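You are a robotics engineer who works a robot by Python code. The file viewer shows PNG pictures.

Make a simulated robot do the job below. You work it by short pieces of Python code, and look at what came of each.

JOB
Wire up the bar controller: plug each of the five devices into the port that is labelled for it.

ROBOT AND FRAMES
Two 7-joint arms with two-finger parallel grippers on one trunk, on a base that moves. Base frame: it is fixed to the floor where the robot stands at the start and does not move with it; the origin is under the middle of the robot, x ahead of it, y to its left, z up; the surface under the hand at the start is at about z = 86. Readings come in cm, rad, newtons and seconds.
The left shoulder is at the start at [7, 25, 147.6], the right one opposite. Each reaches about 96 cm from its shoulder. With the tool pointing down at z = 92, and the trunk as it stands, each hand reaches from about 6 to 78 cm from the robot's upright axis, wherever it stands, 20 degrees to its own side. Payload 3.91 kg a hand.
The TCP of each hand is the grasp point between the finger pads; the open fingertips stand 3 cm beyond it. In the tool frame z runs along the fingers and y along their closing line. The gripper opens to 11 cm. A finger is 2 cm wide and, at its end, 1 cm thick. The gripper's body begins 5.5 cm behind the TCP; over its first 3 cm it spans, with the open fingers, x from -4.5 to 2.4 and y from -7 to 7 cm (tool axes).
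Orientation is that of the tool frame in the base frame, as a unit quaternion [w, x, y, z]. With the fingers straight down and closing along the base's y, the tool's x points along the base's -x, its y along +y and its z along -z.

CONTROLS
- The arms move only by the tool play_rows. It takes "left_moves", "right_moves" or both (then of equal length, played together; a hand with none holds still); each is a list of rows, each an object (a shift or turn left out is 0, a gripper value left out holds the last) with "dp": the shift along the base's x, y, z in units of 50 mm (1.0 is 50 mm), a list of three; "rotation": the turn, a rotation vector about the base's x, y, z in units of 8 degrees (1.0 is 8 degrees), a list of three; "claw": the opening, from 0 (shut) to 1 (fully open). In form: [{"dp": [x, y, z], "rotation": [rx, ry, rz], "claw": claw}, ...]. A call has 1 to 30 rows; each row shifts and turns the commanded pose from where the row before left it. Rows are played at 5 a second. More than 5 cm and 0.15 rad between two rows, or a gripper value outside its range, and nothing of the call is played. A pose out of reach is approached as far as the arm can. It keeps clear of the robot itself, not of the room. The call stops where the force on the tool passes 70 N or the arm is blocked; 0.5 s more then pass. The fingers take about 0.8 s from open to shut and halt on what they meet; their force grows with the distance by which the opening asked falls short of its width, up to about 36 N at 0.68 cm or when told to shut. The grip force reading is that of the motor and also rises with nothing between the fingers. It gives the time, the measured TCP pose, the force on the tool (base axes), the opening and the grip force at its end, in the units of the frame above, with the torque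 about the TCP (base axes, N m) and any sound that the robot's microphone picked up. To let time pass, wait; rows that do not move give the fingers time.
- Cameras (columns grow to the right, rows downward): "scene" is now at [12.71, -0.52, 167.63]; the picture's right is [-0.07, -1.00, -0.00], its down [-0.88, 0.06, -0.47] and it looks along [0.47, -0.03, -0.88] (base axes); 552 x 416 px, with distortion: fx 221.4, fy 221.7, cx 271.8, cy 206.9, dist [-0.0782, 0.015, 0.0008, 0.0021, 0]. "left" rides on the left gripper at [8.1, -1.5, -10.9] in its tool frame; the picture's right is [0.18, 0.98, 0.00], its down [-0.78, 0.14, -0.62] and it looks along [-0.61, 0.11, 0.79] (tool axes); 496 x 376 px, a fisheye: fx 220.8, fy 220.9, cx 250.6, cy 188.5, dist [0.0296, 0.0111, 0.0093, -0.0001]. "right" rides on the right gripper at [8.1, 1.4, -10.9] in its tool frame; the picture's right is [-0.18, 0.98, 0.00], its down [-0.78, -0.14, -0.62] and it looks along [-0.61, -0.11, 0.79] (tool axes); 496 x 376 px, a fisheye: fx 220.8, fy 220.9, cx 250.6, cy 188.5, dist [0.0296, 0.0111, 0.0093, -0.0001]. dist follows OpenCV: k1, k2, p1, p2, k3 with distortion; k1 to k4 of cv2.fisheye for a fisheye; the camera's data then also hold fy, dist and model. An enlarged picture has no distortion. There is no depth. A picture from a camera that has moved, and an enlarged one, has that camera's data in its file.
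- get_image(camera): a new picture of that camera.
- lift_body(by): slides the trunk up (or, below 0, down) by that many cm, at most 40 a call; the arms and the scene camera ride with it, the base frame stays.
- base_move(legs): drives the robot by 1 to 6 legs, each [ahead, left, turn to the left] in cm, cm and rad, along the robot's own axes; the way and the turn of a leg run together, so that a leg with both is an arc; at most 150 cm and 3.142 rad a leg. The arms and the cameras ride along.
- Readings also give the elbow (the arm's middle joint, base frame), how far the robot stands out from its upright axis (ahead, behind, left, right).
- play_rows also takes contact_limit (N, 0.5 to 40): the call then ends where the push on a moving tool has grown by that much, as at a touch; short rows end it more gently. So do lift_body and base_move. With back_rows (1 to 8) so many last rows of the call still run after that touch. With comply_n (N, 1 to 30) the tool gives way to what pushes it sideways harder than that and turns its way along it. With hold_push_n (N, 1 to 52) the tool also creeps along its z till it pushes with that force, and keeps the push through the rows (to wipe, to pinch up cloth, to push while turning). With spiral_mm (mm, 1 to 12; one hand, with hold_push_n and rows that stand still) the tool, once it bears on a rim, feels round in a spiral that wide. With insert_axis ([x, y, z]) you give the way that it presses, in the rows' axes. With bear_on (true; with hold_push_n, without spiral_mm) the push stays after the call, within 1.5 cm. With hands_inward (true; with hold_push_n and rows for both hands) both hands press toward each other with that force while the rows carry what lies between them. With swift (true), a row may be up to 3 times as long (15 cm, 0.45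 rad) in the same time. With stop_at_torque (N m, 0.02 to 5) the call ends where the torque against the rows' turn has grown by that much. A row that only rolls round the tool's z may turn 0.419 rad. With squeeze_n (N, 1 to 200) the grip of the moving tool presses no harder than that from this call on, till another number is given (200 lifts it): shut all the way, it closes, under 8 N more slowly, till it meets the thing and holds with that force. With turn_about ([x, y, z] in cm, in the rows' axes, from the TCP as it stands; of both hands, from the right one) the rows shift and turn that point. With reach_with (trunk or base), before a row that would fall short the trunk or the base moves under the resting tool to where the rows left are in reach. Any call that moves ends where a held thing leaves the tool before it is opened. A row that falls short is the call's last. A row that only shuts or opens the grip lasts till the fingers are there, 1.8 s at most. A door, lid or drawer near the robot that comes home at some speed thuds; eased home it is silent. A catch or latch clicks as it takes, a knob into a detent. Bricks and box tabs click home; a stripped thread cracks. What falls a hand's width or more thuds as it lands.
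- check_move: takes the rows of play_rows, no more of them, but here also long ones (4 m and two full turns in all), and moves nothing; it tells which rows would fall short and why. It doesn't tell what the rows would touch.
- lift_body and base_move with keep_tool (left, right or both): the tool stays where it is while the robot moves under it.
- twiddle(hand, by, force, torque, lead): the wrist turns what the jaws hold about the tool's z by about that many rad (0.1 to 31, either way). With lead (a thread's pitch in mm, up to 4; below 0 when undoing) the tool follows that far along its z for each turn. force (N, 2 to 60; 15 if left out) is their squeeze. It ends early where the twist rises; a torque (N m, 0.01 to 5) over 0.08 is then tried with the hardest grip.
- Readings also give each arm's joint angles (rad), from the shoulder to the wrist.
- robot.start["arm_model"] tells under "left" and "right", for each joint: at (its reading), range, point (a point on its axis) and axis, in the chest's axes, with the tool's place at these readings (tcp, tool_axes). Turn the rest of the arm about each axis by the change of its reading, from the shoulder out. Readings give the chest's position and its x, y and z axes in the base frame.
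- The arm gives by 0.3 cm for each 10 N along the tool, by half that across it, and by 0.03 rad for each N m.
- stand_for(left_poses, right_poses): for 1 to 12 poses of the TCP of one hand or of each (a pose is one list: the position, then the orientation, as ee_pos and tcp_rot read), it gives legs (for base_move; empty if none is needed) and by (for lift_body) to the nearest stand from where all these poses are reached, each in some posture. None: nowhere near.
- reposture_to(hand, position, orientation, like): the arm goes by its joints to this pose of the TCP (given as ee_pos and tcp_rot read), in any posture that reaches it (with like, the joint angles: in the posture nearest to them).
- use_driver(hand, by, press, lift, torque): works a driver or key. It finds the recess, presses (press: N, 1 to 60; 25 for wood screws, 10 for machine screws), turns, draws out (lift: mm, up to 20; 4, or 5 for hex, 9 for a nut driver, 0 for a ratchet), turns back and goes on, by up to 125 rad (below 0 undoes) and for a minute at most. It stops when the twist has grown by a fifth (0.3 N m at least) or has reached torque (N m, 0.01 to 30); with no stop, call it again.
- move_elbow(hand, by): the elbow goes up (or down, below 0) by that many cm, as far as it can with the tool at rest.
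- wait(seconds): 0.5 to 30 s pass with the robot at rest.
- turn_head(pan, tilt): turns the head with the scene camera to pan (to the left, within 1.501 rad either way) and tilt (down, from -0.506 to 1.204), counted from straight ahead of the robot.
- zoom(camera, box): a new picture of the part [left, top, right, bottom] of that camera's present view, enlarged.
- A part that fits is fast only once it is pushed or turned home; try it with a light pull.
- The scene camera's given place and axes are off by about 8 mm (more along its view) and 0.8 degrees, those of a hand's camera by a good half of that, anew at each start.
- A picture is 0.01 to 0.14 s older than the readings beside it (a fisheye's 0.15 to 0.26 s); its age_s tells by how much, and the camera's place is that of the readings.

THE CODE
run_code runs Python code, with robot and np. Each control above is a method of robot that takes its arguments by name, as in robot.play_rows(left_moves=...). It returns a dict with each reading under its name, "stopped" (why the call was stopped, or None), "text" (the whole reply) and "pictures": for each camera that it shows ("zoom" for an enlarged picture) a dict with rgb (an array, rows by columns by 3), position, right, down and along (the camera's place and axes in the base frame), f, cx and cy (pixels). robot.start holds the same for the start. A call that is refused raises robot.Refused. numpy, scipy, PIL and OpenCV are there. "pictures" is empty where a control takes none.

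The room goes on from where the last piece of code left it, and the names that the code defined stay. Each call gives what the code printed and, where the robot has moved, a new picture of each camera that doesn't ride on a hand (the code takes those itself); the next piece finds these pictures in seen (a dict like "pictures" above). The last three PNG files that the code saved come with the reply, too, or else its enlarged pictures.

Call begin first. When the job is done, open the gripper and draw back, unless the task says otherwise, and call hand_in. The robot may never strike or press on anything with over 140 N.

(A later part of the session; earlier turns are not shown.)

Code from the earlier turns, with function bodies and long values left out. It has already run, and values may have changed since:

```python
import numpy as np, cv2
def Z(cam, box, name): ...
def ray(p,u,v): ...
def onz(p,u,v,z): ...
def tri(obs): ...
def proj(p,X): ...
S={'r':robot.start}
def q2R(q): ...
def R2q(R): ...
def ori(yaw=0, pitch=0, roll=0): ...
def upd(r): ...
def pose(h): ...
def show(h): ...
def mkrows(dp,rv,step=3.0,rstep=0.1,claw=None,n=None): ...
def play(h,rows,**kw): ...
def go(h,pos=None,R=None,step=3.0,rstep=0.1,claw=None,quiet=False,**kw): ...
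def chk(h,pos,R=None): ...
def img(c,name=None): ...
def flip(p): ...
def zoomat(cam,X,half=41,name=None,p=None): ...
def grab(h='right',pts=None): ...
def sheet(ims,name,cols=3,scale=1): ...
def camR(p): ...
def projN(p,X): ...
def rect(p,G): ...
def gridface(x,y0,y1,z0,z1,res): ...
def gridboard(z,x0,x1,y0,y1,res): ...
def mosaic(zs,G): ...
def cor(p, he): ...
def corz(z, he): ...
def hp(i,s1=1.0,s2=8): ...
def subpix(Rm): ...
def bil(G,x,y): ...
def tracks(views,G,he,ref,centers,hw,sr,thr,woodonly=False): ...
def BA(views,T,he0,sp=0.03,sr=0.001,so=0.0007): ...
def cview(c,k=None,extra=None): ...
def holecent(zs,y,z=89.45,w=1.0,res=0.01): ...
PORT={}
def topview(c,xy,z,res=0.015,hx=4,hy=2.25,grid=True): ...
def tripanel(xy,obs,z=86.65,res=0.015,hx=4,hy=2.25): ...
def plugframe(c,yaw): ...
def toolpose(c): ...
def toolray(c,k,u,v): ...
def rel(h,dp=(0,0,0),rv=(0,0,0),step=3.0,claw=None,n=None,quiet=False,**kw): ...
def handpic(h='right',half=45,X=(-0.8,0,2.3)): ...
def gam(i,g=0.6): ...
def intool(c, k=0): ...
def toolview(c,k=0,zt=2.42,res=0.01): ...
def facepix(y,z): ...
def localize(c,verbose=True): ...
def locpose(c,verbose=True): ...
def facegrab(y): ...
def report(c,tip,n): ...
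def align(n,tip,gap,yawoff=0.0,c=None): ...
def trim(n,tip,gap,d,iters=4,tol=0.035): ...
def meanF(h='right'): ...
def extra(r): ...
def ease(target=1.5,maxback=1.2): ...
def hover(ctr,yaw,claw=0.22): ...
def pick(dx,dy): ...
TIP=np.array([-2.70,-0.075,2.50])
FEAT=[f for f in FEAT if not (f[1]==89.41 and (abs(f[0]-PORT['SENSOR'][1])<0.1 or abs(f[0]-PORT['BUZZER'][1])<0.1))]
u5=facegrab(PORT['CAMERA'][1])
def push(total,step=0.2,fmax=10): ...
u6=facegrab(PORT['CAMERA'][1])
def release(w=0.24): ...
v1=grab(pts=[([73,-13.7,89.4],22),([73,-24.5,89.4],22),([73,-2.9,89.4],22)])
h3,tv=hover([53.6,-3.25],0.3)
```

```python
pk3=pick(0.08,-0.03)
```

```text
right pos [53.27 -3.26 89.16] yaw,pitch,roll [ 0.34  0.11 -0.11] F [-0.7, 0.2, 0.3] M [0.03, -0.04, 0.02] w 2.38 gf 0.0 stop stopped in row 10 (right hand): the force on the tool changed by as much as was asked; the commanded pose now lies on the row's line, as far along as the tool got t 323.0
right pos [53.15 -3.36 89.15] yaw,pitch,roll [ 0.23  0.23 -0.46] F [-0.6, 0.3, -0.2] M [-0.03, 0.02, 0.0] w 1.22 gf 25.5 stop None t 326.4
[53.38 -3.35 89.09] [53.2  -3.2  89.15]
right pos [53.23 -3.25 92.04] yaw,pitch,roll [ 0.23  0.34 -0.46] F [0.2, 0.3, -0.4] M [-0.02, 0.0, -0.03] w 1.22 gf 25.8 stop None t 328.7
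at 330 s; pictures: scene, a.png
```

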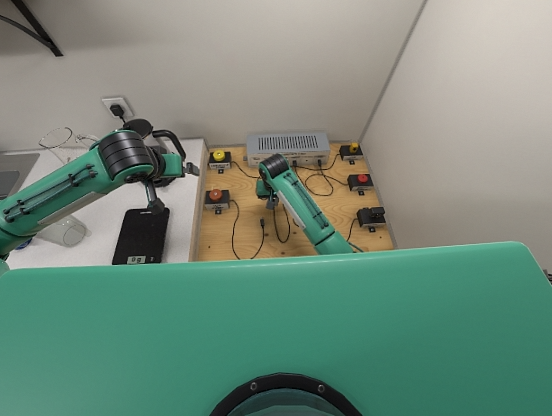

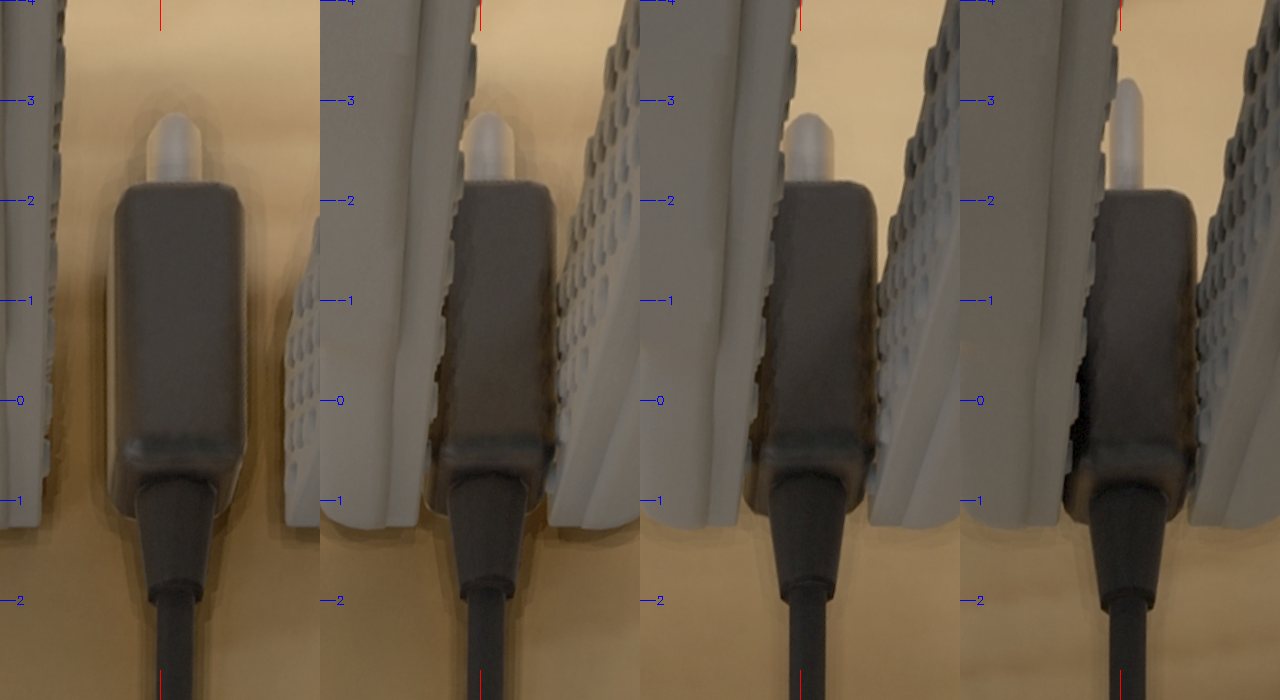

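```python
TIP=np.array([-2.80,-0.085,2.39])
go('right',[54,-5,94],ori(0),step=1.2,contact_limit=4)
go('right',[58,-18,94.3],ori(0),step=1.0,contact_limit=4);print(S['r']['right_elbow'],S['r']['stands out'])
w1=grab(pts=[([58,-15,87],100)])
sheet([gam(w1['z'][0]['rgb']),gam(flip(w1['full'])['rgb'])],'a.png',cols=2)
Z('scene',[195,115,395,265],'b.png');
```

```text
right pos [54.12 -4.94 94.05] yaw,pitch,roll [-0.11 -0.23 -0.11] F [0.2, -0.9, -0.2] M [-0.01, -0.01, 0.02] w 1.22 gf 25.8 stop None t 331.8
right pos [ 57.96 -18.06  94.28] yaw,pitch,roll [0.23 0.12 0.23] F [-0.3, -0.5, -0.8] M [0.01, 0.01, 0.0] w 1.22 gf 25.9 stop None t 337.8
[23.58, -30.55, 105.49] [63.1, 29.0, 65.6, 37.6]
at 339 s; pictures: scene, a.png, b.png
```

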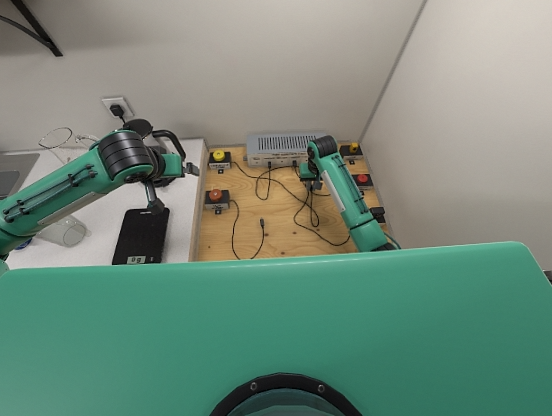

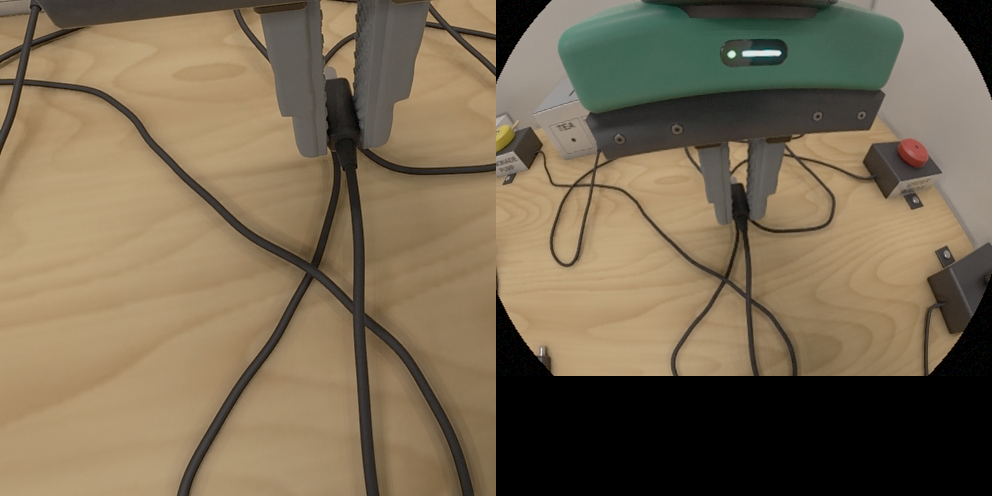

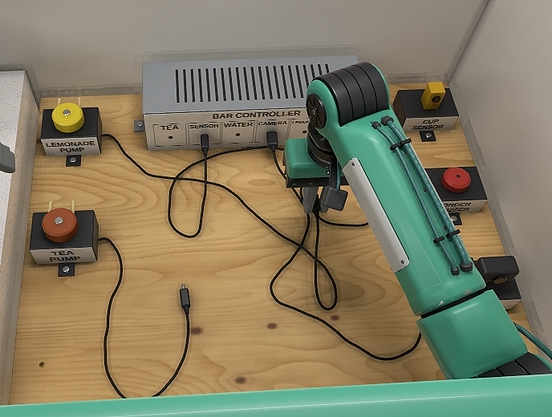

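```python
go('right',[68.5,-19.03,93.6],ori(0),step=1.0,contact_limit=4)
go('right',[69.8,-19.03,91.85],ori(0),step=0.7,contact_limit=4)
FEAT=[f for f in FEAT if not (f[1]==89.41 and abs(f[0]-PORT['CAMERA'][1])<0.1)]
w2=facegrab(PORT['LEMONADE'][1]);d=report(w2,TIP,'LEMONADE')
w3,d=trim('LEMONADE',TIP,0.35,d,iters=1)
w4,d=trim('LEMONADE',TIP,0.15,d)
c=(w4 or w3)
sheet([gam(z['rgb']) for z in c['z'][:2]]+[toolview(c),toolview(pk3[2])],'b.png',cols=4)
Z('scene',[195,115,395,265],'a.png');
```

```text
right pos [ 68.64 -19.1   93.61] yaw,pitch,roll [-0.23  0.11  0.23] F [0.3, 0.1, 0.2] M [-0.03, 0.0, 0.01] w 1.22 gf 25.7 stop None t 343.5
right pos [ 69.69 -18.89  91.83] yaw,pitch,roll [ 0.11 -0.23  0.11] F [1.2, -0.2, 0.2] M [-0.01, -0.03, 0.02] w 1.22 gf 25.6 stop None t 344.8
feat 12 rms 0.22 corr [-0.04  0.03  0.01] [0.01 0.02 0.01]
tcp [ 69.73 -18.89  91.84] ypr [ 0.11 -0.17  0.05] tip [ 72.52 -18.97  89.44] port-tip [1.381, -0.137, -0.017]
feat 12 rms 0.23 corr [-0.03  0.07  0.01] [ 0.04 -0.   -0.03]
tcp [ 70.77 -19.12  91.78] ypr [ 0.15 -0.16  0.06] tip [ 73.56 -19.2   89.38] port-tip [0.34, 0.087, 0.04]
right pos [ 70.8  -19.16  91.83] yaw,pitch,roll [ 0.11 -0.11  0.11] F [0.5, 0.5, -0.2] M [-0.02, 0.0, 0.01] w 1.22 gf 25.8 stop None t 347.8
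feat 12 rms 0.24 corr [-0.03 -0.05  0.03] [-0.03  0.05  0.16]
tcp [ 70.9  -19.06  91.74] ypr [ 0.15 -0.08  0.08] tip [ 73.69 -19.13  89.34] port-tip [0.206, 0.025, 0.081]
feat 12 rms 0.25 corr [-0.02 -0.05 -0.02] [-0.02 -0.03  0.06]
tcp [ 71.02 -18.98  91.84] ypr [ 0.19 -0.12  0.1 ] tip [ 73.82 -19.05  89.44] port-tip [0.083, -0.056, -0.017]
feat 13 rms 0.29 corr [-0.01 -0.07 -0.03] [-0.09 -0.01  0.01]
tcp [ 70.94 -19.09  91.82] ypr [ 0.19 -0.11  0.09] tip [ 73.73 -19.16  89.43] port-tip [0.169, 0.049, -0.002]
feat 13 rms 0.3 corr [-0.01 -0.07 -0.03] [-0.09 -0.01  0.01]
tcp [ 70.93 -19.09  91.82] ypr [ 0.19 -0.12  0.09] tip [ 73.73 -19.16  89.43] port-tip [0.172, 0.05, -0.001]
right pos [ 70.91 -19.04  91.96] yaw,pitch,roll [ 0.11 -0.11  0.11] F [1.0, -0.1, 0.3] M [-0.03, -0.01, -0.04] w 1.22 gf 25.9 stop None t 353.8
at 354 s; pictures: scene, b.png, a.png
```

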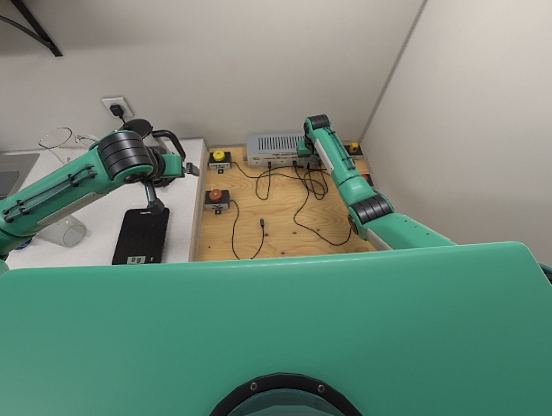

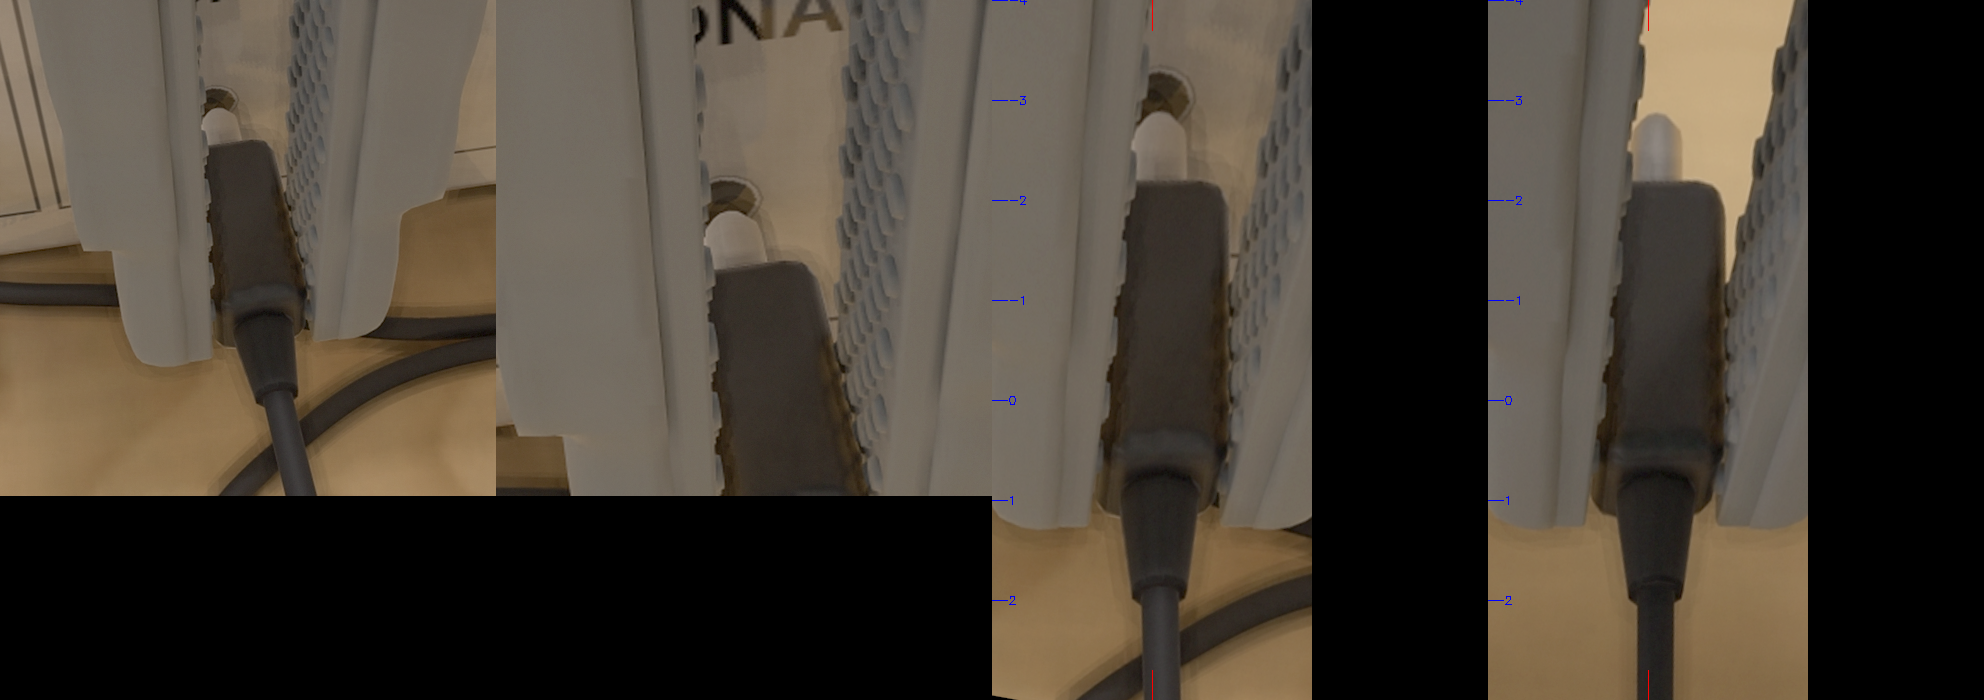

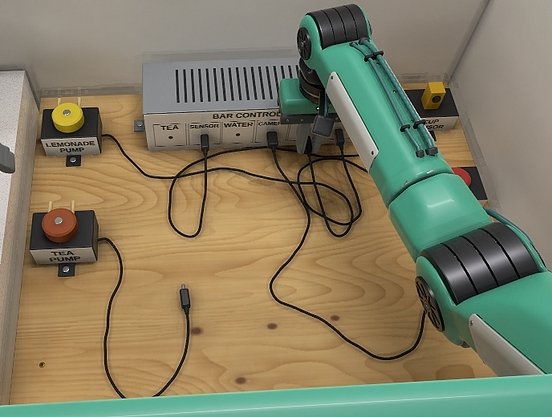

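```python
push(0.75,0.15,8)
w5=facegrab(PORT['LEMONADE'][1]);d=report(w5,TIP,'LEMONADE')
if d[0]<-0.35:
    push(1.35,0.15,19)
    w5=facegrab(PORT['LEMONADE'][1]);d=report(w5,TIP,'LEMONADE')
sheet([gam(z['rgb']) for z in w5['z'][:2]]+[toolview(w5)],'b.png',cols=3)
```

```text
0.15 [71.16, -19.07, 91.88] [-0.9  0.1 -0.9] [0.   0.01 0.  ] [] []
0.3 [71.23, -19.03, 91.97] [-3.6 -2.6 -1.2] [-0.03  0.05 -0.03] [] []
0.45 [71.32, -19.04, 91.9] [-4.2 -2.5  2. ] [-0.05  0.04 -0.03] [] []
0.6 [71.42, -19.09, 91.86] [-5.8  0.1  2.6] [-0.03  0.07  0.01] [] []
0.75 [71.68, -19.05, 91.92] [-9.2  0.6  3. ] [-0.01  0.13  0.  ] [] []
feat 16 rms 0.24 corr [-0.09  0.02  0.06] [0.06 0.14 0.04]
tcp [ 71.57 -19.04  91.9 ] ypr [ 0.16 -0.41  0.1 ] tip [ 74.35 -19.11  89.49] port-tip [-0.449, 0.001, -0.062]
0.15 [71.6, -19.09, 91.99] [-10.7   0.    2.2] [-0.01  0.2  -0.02] [] []
0.3 [71.63, -19.09, 91.99] [-11.8  -0.3   3.3] [-0.02  0.2   0.  ] [] []
0.45 [72.11, -19.1, 91.97] [-7.5 -0.6  0.9] [-0.01  0.13  0.05] ['heard: snap'] []
0.6 [72.16, -19.09, 91.88] [-12.3  -1.2   3.7] [-0.02  0.18 -0.04] [] []
0.75 [72.17, -19.08, 91.88] [-15.9  -1.8   5.5] [-0.03  0.23 -0.04] [] []
0.9 [72.18, -19.08, 91.89] [-18.4  -2.1   5.4] [-0.03  0.24 -0.04] [] []
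feat 15 rms 0.32 corr [-0.02  0.06 -0.05] [ 0.12 -0.08 -0.05]
tcp [ 72.09 -19.02  91.9 ] ypr [ 0.07 -0.85 -0.16] tip [ 74.86 -19.11  89.47] port-tip [-0.959, -0.0, -0.043]
at 369 s; pictures: scene, b.png
```

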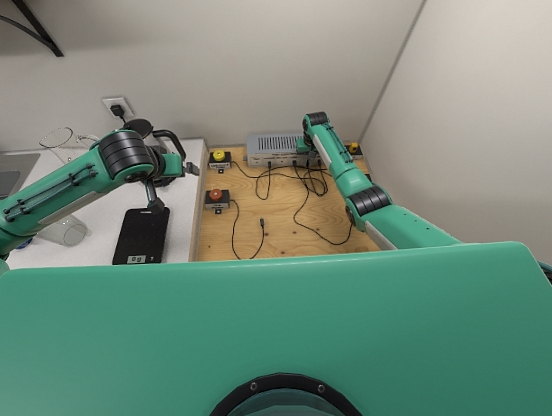

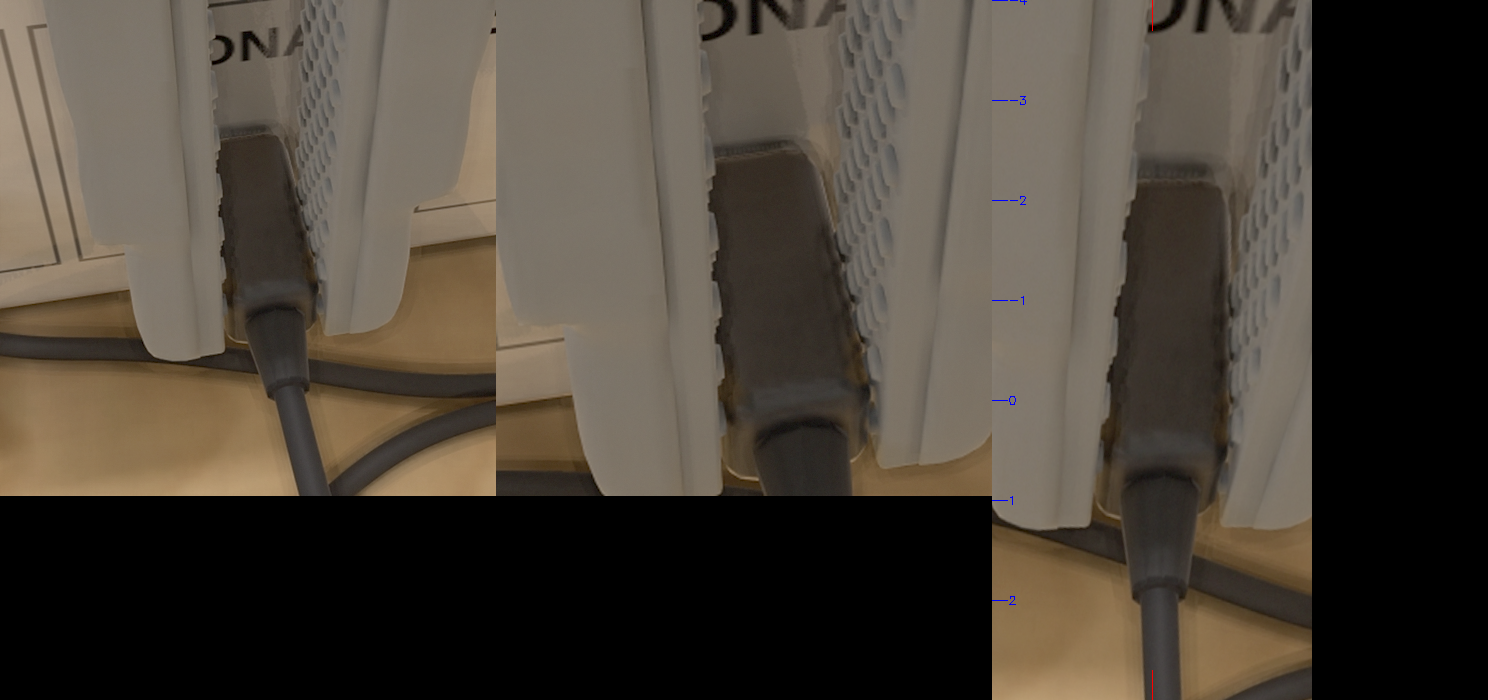

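```python
ease()
w6=facegrab(PORT['LEMONADE'][1]);d=report(w6,TIP,'LEMONADE')
release(0.24)
go('right',[60,-10,95.5],ori(0,3),step=1.5,contact_limit=8)
print(chk('right',[46.3,1.4,93.5],ori(3)))
go('right',[46.3,1.4,93.5],ori(3),step=1.5,contact_limit=8);r=S['r'];print(r['right_elbow'],r['right_joint angles'])
h4,tv=hover([46.6,1.45],3.0)
sheet([gam(h4['z'][0]['rgb']),tv],'a.png',cols=2)
```

```text
0.25 [72.17, -19.08, 91.88] [-14.   -1.3   2.6] [-0.05  0.25 -0.04] []
0.5 [72.16, -19.08, 91.87] [-9.1 -1.3  2.2] [-0.04  0.14  0.01] []
0.72 [72.14, -19.08, 91.85] [ 1.2 -1.5 -0.1] [-0.13 -0.05 -0.05] []
0.77 [72.14, -19.08, 91.85] [ 2.1 -2.2 -0.3] [-0.03 -0.06 -0.03] []
feat 14 rms 0.34 corr [ 0.02  0.04 -0.04] [-0.06 -0.08 -0.04]
tcp [ 72.06 -19.01  91.86] ypr [ 0.    0.08 -0.17] tip [ 74.86 -19.11  89.48] port-tip [-0.959, -0.003, -0.053]
right pos [ 72.16 -18.85  91.91] yaw,pitch,roll [-0.12 -0.23 -0.34] F [0.1, 0.5, -0.2] M [-0.01, 0.0, 0.01] w 2.61 gf 0.1 stop None t 377.3
right pos [ 71.65 -19.17  95.1 ] yaw,pitch,roll [-0.11 -0.11 -0.34] F [0.7, 0.2, 0.0] M [0.03, -0.02, 0.01] w 2.61 gf 0.0 stop None t 379.0
right pos [59.82 -9.83 95.65] yaw,pitch,roll [0.34 2.75 0.11] F [0.0, 0.4, -0.3] M [-0.01, 0.01, -0.01] w 2.61 gf 0.0 stop None t 385.4
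every row is in reach
right pos [46.28  1.41 93.44] yaw,pitch,roll [2.86 0.58 0.21] F [0.3, 0.4, 0.7] M [-0.02, -0.04, -0.02] w 2.61 gf 0.0 stop None t 393.0
[17.57, -20.34, 103.12] [0.225, -0.079, -0.639, 1.653, 0.072, -1.869, 0.609]
right pos [46.22  1.43 90.77] yaw,pitch,roll [ 2.86 -0.11  0.12] F [0.1, 0.2, -0.8] M [-0.01, 0.0, 0.02] w 2.46 gf 0.0 stop None t 395.0
at 396 s; pictures: scene, a.png
```

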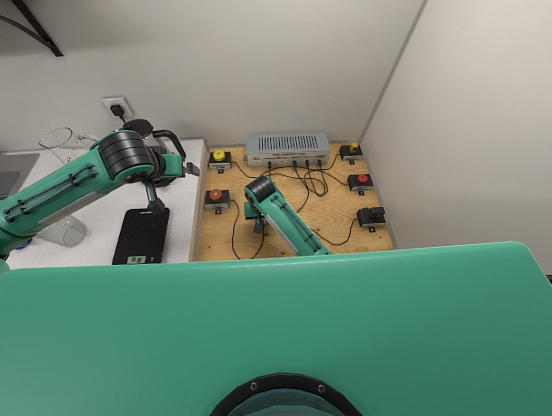

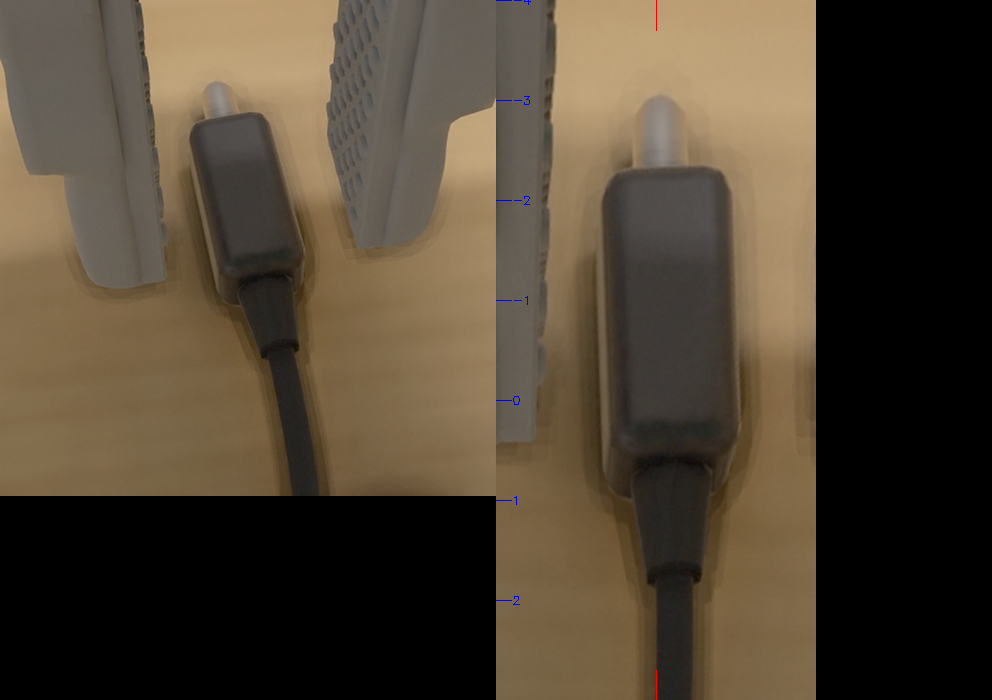

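```python
rel('right',[0,0,0],[0,0,1.8],quiet=True)
pk4=pick(0.2,-0.02)
```

```text
right pos [46.44  1.42 88.98] yaw,pitch,roll [ 4.7  -0.11  0.  ] F [0.0, 0.1, -0.9] M [0.0, 0.0, 0.04] w 2.46 gf 0.1 stop stopped in row 7 (right hand): the force on the tool changed by as much as was asked; the commanded pose now lies on the row's line, as far along as the tool got t 399.4
right pos [46.41  1.53 89.15] yaw,pitch,roll [4.81 0.01 0.34] F [0.2, -0.1, 1.6] M [0.04, 0.04, -0.02] w 1.2 gf 35.5 stop None t 402.6
[46.35  1.53 89.08] [46.32  1.56 89.02]
right pos [46.34  1.38 92.08] yaw,pitch,roll [4.81 0.01 0.23] F [-0.3, 0.1, 0.3] M [0.01, -0.03, -0.01] w 1.2 gf 35.8 stop None t 404.9
at 406 s; pictures: scene, a.png
```

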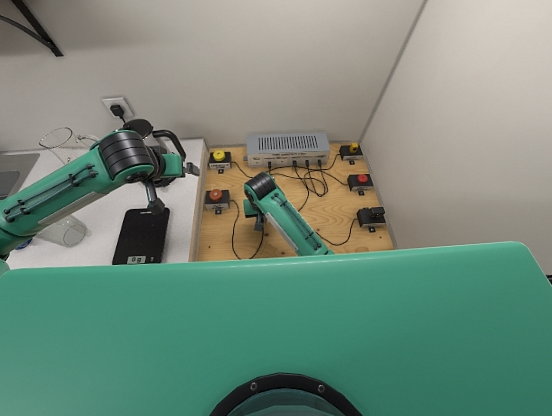

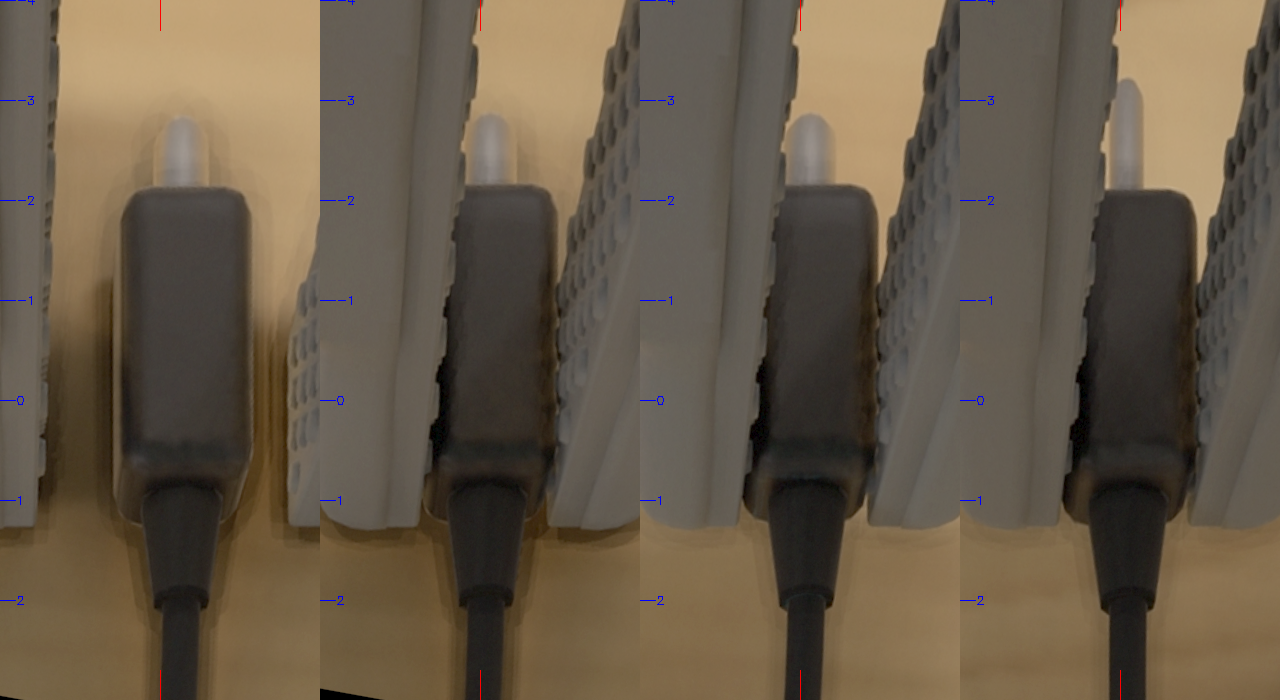

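```python
TIP=np.array([-2.79,-0.105,2.39])
go('right',[50,2.0,93],ori(2),step=1.0,contact_limit=4)
go('right',[62,2.65,93],ori(0.5),step=1.0,contact_limit=4)
r=upd(robot.lift_body(by=-6,keep_tool='right'));print(r['right_elbow'],r['right_joint angles'],r['left_ee_pos'],r['stopped'])
print(chk('right',[73.3,2.65,91.8],ori(0.5)))
go('right',[69.8,2.65,91.8],ori(0.5),step=1.0,contact_limit=4)
FEAT=[f for f in FEAT if not (f[1]==89.41 and abs(f[0]-PORT['LEMONADE'][1])<0.1)]
t1=facegrab(PORT['TEA'][1]);d=report(t1,TIP,'TEA')
sheet([gam(z['rgb']) for z in t1['z'][:2]]+[toolview(t1),toolview(pk4[2])],'b.png',cols=4)
Z('scene',[195,115,395,265],'a.png');
```

```text
right pos [50.01  2.18 93.28] yaw,pitch,roll [ 2.06 -0.   -0.11] F [0.3, -0.3, -1.0] M [-0.03, 0.04, -0.01] w 1.2 gf 35.6 stop None t 407.9
right pos [62.07  2.57 92.85] yaw,pitch,roll [ 0.34 -0.11  0.23] F [-0.8, -0.1, -0.4] M [-0.02, -0.01, 0.04] w 1.2 gf 35.8 stop None t 413.1
[30.56, -16.49, 104.52] [0.607, -0.188, -0.501, 1.211, 0.147, -1.824, 0.546] [47.85, 24.0, 112.27] None
every row is in reach
right pos [69.92  2.57 91.81] yaw,pitch,roll [ 0.92 -0.11  0.12] F [-0.2, 0.2, -0.3] M [0.0, 0.01, -0.01] w 1.2 gf 36.1 stop None t 418.4
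feat 11 rms 0.29 corr [0.02 0.05 0.02] [ 0.02 -0.06  0.03]
tcp [69.92  2.59 91.7 ] ypr [ 0.88 -0.24  0.12] tip [72.7   2.53 89.29] port-tip [1.201, 0.013, 0.103]
at 419 s; pictures: scene, b.png, a.png
```

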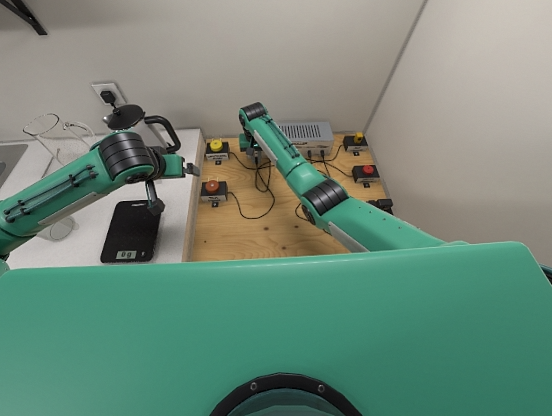

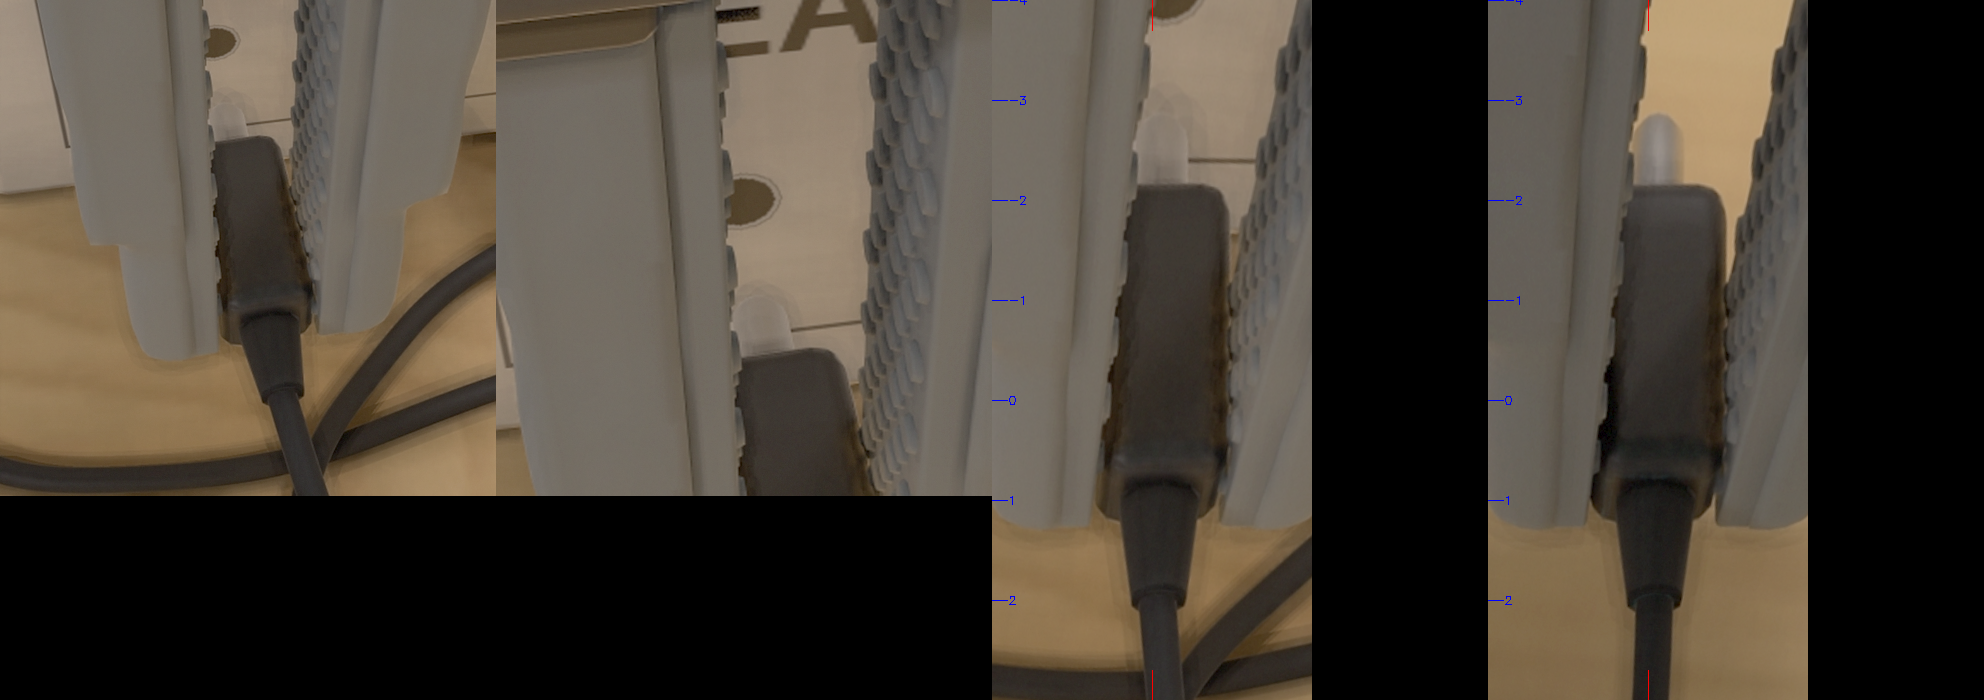

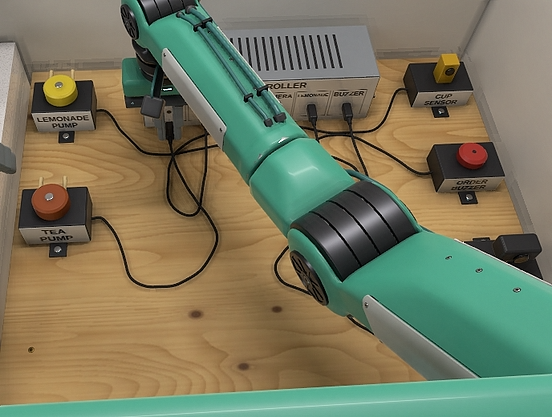

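```python
t2,d=align('TEA',TIP,0.35,0.5,t1)
t3,d=trim('TEA',TIP,0.15,d,tol=0.045)
if np.abs(d[1:]).max()<0.07:
    push(0.75,0.15,8)
    t4=facegrab(PORT['TEA'][1]);d=report(t4,TIP,'TEA')
    if d[0]<-0.3:
        push(1.35,0.15,19)
        t4=facegrab(PORT['TEA'][1]);d=report(t4,TIP,'TEA')
    sheet([gam(z['rgb']) for z in t4['z'][:2]]+[toolview(t4)],'b.png',cols=3)
```

```text
feat 12 rms 0.37 corr [-0.02  0.08 -0.03] [-0.01  0.02  0.02]
tcp [70.78  2.63 91.78] ypr [ 0.34  0.21 -0.1 ] tip [73.58  2.54 89.4 ] port-tip [0.317, 0.008, 0.002]
right pos [70.74  2.59 91.87] yaw,pitch,roll [0.34 0.23 0.11] F [0.2, 0.5, -0.4] M [-0.03, -0.02, -0.01] w 1.2 gf 35.6 stop None t 421.4
feat 13 rms 0.29 corr [0.01 0.05 0.11] [-0.1  -0.08  0.06]
tcp [70.88  2.69 91.86] ypr [ 0.37  0.15 -0.02] tip [73.68  2.61 89.48] port-tip [0.22, -0.061, -0.081]
feat 12 rms 0.3 corr [-0.   -0.01  0.09] [-0.09 -0.06 -0.03]
tcp [70.95  2.63 91.77] ypr [ 0.34  0.16 -0.03] tip [73.75  2.54 89.39] port-tip [0.153, 0.007, 0.011]
right pos [70.92  2.61 91.89] yaw,pitch,roll [0.34 0.23 0.11] F [-0.1, -0.2, -0.6] M [0.01, -0.02, -0.01] w 1.2 gf 36.3 stop None t 425.2
0.15 [71.29, 2.6, 91.82] [ 0.3 -0.3  0.2] [-0.01 -0.03  0.01] [] []
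0.3 [71.3, 2.56, 91.92] [-3.  -1.3 -2.1] [-0.01  0.08 -0.04] [] []
0.45 [71.34, 2.56, 91.81] [-4.2 -2.5 -2.5] [-0.06  0.16 -0.03] [] []
0.6 [71.33, 2.45, 91.92] [-4.9 -0.3 -2. ] [-0.04  0.16 -0.01] [] []
0.75 [71.63, 2.62, 91.94] [-8.2 -1.4 -0.7] [-0.01  0.19 -0.02] [] []
feat 12 rms 0.3 corr [-0.02  0.04  0.02] [-0.01 -0.04 -0.  ]
tcp [71.55  2.58 91.8 ] ypr [ 0.37 -0.44 -0.23] tip [74.33  2.48 89.39] port-tip [-0.425, 0.061, 0.005]
0.15 [71.6, 2.45, 91.94] [-8.1 -1.5 -1.3] [-0.01  0.25 -0.04] [] []
0.3 [71.62, 2.52, 91.86] [-11.2  -1.5  -0.7] [-0.04  0.31 -0.03] [] []
0.45 [71.98, 2.5, 91.85] [-8.7 -2.4 -0.7] [-0.05  0.23 -0.02] ['heard: snap'] []
0.6 [72.2, 2.59, 91.93] [-10.2  -1.6  -0.8] [-0.02  0.28 -0.06] [] []
0.75 [72.21, 2.6, 91.94] [-13.6  -2.3   1.9] [-0.03  0.33 -0.05] [] []
0.9 [72.23, 2.6, 91.95] [-18.9  -2.2   2.4] [-0.07  0.48 -0.1 ] [] []
feat 12 rms 0.32 corr [0.02 0.07 0.06] [ 0.03 -0.14 -0.02]
tcp [72.17  2.6  91.82] ypr [ 0.17 -1.04 -0.32] tip [74.91  2.49 89.38] port-tip [-1.014, 0.059, 0.017]
at 440 s; pictures: scene, b.png
```

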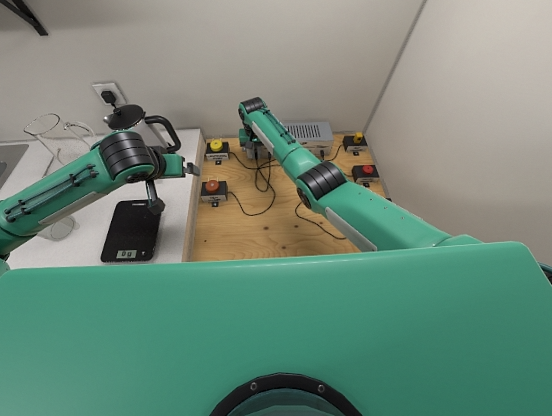

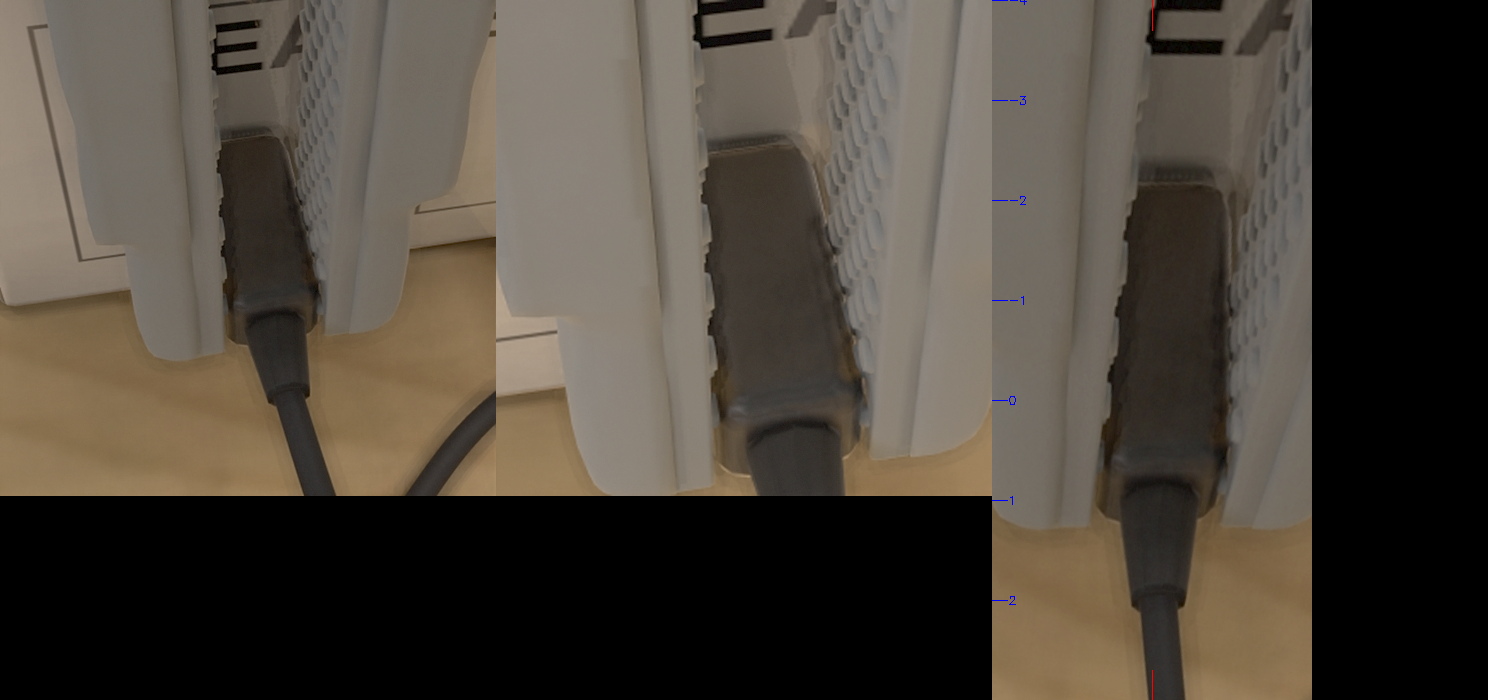

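```python
ease()
t5=facegrab(PORT['TEA'][1]);d=report(t5,TIP,'TEA')
release(0.24)
go('right',[66,-1,97.5],ori(0,15),step=1.5,contact_limit=8)
play('right',[{'claw':1.0}]*4)
r=upd(robot.lift_body(by=8,keep_tool='right'));print(r['stopped'])
P5=['TEA','SENSOR','CAMERA','LEMONADE','BUZZER']
pts=[(PORT[n]-[1.4,0,0],22) for n in P5]
print(chk('right',[68,-9,100],ori(0,20)))
go('right',[68,-9,100],ori(0,20),step=1.5,contact_limit=8)
f1=grab(pts=pts)
go('right',[69,-17,100],ori(0,20),step=1.5,contact_limit=8)
f2=grab(pts=pts)
sheet([gam(z['rgb']) for z in f1['z']+f2['z']],'a.png',cols=5,scale=0.7)
sheet([gam(flip(f['full'])['rgb']) for f in (f1,f2)],'b.png',cols=2,scale=1.5)
```

```text
0.25 [72.21, 2.6, 91.93] [-9.7 -2.3  1.1] [-0.07  0.32 -0.08] []
0.48 [72.2, 2.6, 91.93] [-4.1 -1.9 -1.5] [-0.04  0.23 -0.06] []
0.61 [72.18, 2.6, 91.92] [-2.6 -1.2 -0.7] [-0.05  0.14 -0.12] []
0.7 [72.17, 2.59, 91.91] [ 0.8 -2.   0.8] [-0.03  0.01 -0.04] []
0.75 [72.17, 2.59, 91.91] [ 2.6 -2.4  0.8] [-0.02 -0.05 -0.05] []
feat 12 rms 0.31 corr [0.04 0.02 0.  ] [-0.06 -0.12  0.03]
tcp [72.09  2.6  91.8 ] ypr [ 0.27  0.15 -0.18] tip [74.88  2.5  89.42] port-tip [-0.985, 0.04, -0.024]
right pos [72.06  2.53 91.89] yaw,pitch,roll [ 0.23 -0.   -0.34] F [0.5, 0.5, 0.1] M [0.0, -0.02, -0.02] w 2.6 gf 0.0 stop None t 449.7
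right pos [71.53  2.45 95.19] yaw,pitch,roll [ 0.23 -0.   -0.34] F [0.4, -0.7, 0.1] M [-0.03, -0.02, 0.0] w 2.6 gf 0.1 stop None t 451.4
right pos [65.87 -1.   97.35] yaw,pitch,roll [ 0.25 14.95 -0.15] F [-0.1, 0.7, 0.4] M [-0.01, 0.02, 0.0] w 2.6 gf 0.2 stop None t 454.7
None
every row is in reach
right pos [ 68.19  -8.85 100.16] yaw,pitch,roll [ 0.06 20.04 -0.36] F [0.3, 0.0, 0.0] M [-0.01, 0.02, 0.01] w 10.98 gf 0.1 stop None t 462.4
right pos [ 68.88 -17.16  99.78] yaw,pitch,roll [ 0.1  20.04  0.1 ] F [-0.1, 0.8, -0.3] M [-0.01, 0.01, -0.03] w 10.98 gf 0.0 stop None t 467.2
at 468 s; pictures: scene, a.png, b.png
```

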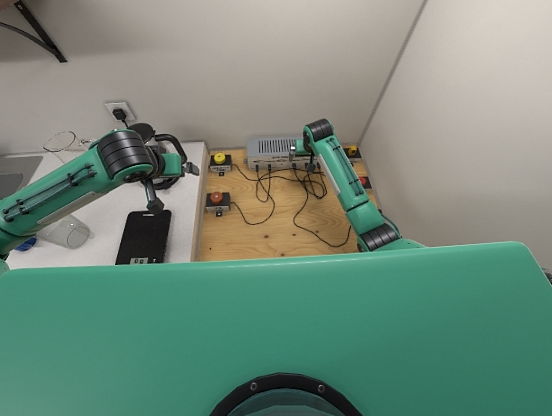

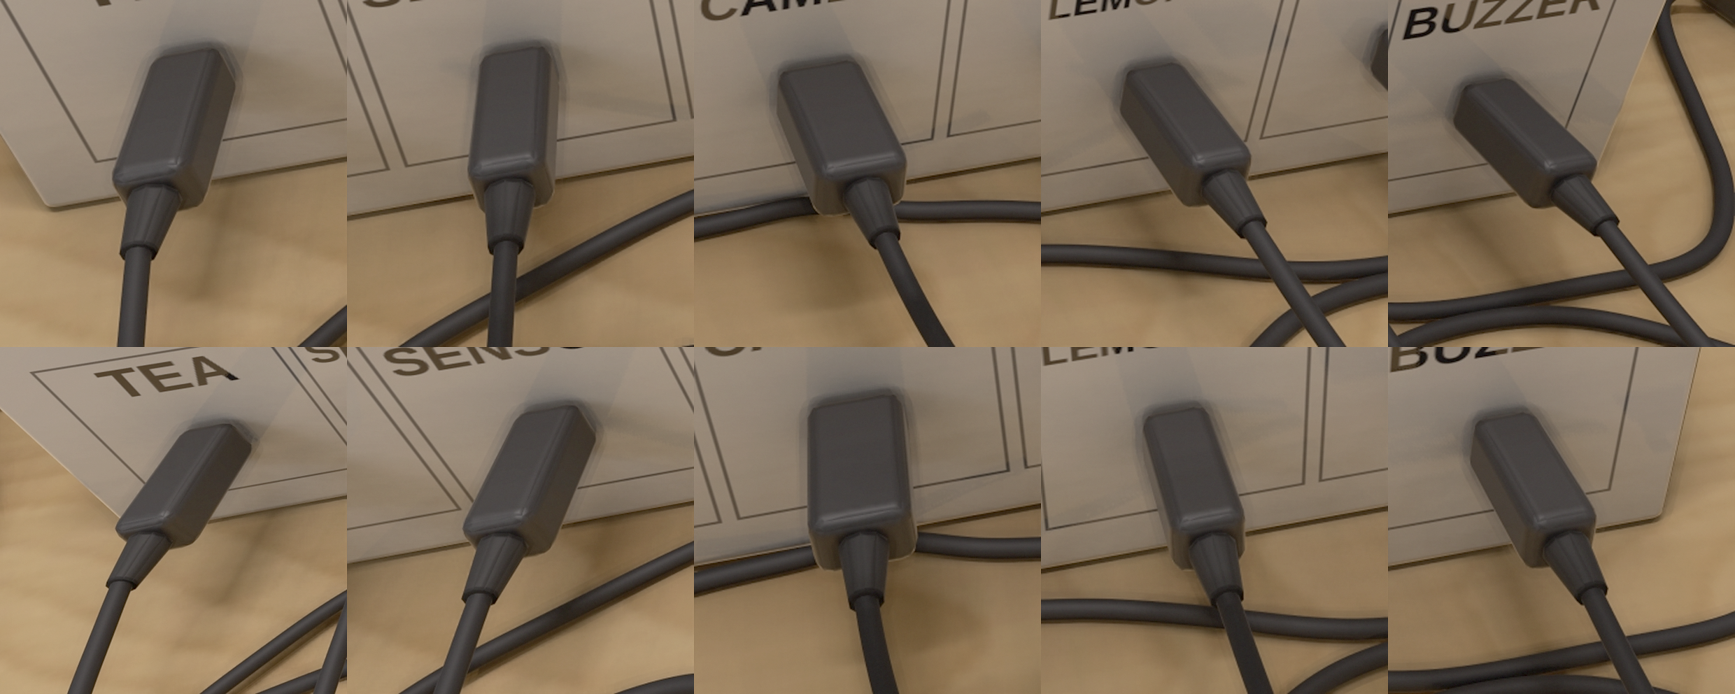

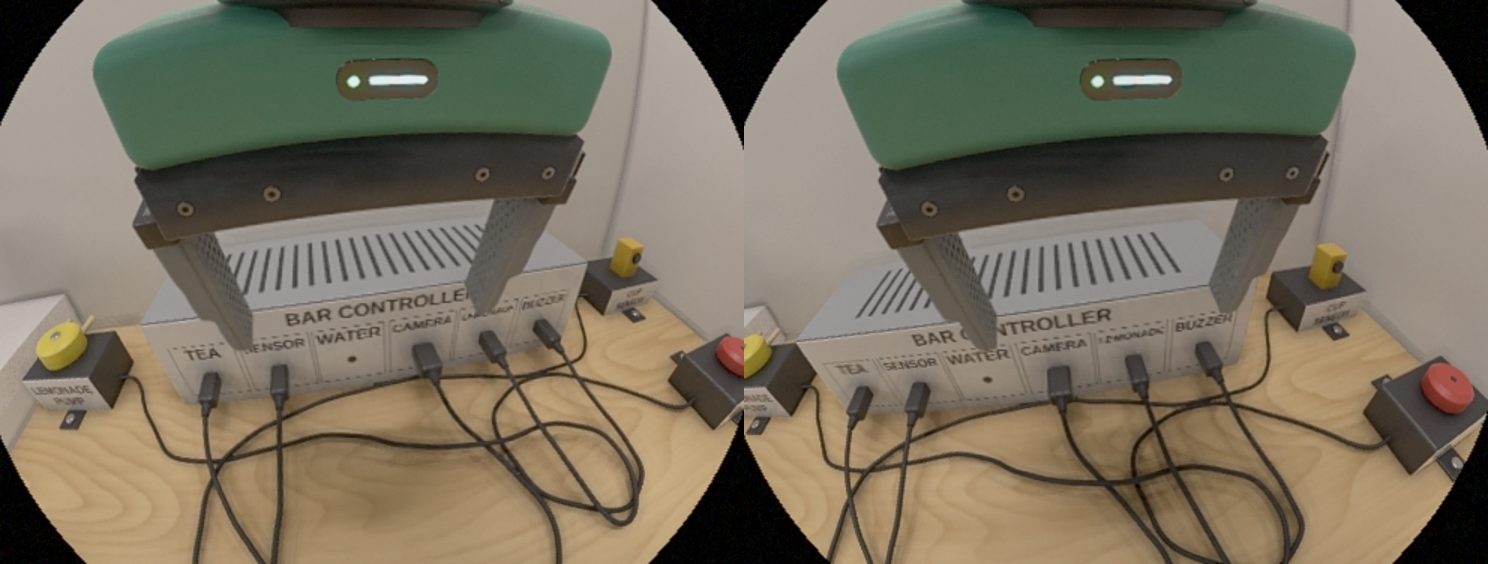

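```python
ims=[]
for f in (f1,f2):
    zs=cview(f)
    for n,z in zip(P5,zs):
        G=gridboard(90.1,69.5,74.5,PORT[n][1]-1.4,PORT[n][1]+1.4,0.01);i,m=rect(z,G);i=gam(i)
        for x in (73.9,71.15): cv2.line(i,(0,int((74.5-x)*100)),(60,int((74.5-x)*100)),(255,0,0),1);cv2.line(i,(220,int((74.5-x)*100)),(280,int((74.5-x)*100)),(255,0,0),1)
        ims.append(i)
sheet(ims,'a.png',cols=5)
r=upd(robot.lift_body(by=4));print(r['stopped'])
print(chk('right',[48,-18,112],ori(0,25)))
r=go('right',[48,-18,112],ori(0,25),step=2,contact_limit=8);print(r['right_elbow'],r['stands out'],extra(r))
r=upd(robot.wait(seconds=3));print(extra(r))
Z('scene',[195,125,395,275],'b.png');Z('scene',[240,135,340,200],'c.png');
```

```text
None
every row is in reach
right pos [ 47.94 -17.99 112.25] yaw,pitch,roll [-0.11 24.82  0.49] F [0.4, 0.3, 1.0] M [-0.02, 0.01, 0.0] w 10.98 gf 0.0 stop None t 478.9
[13.69, -35.37, 109.58] [50.3, 29.0, 65.5, 42.7] []
[]
at 482 s; pictures: scene, a.png, b.png, c.png
```

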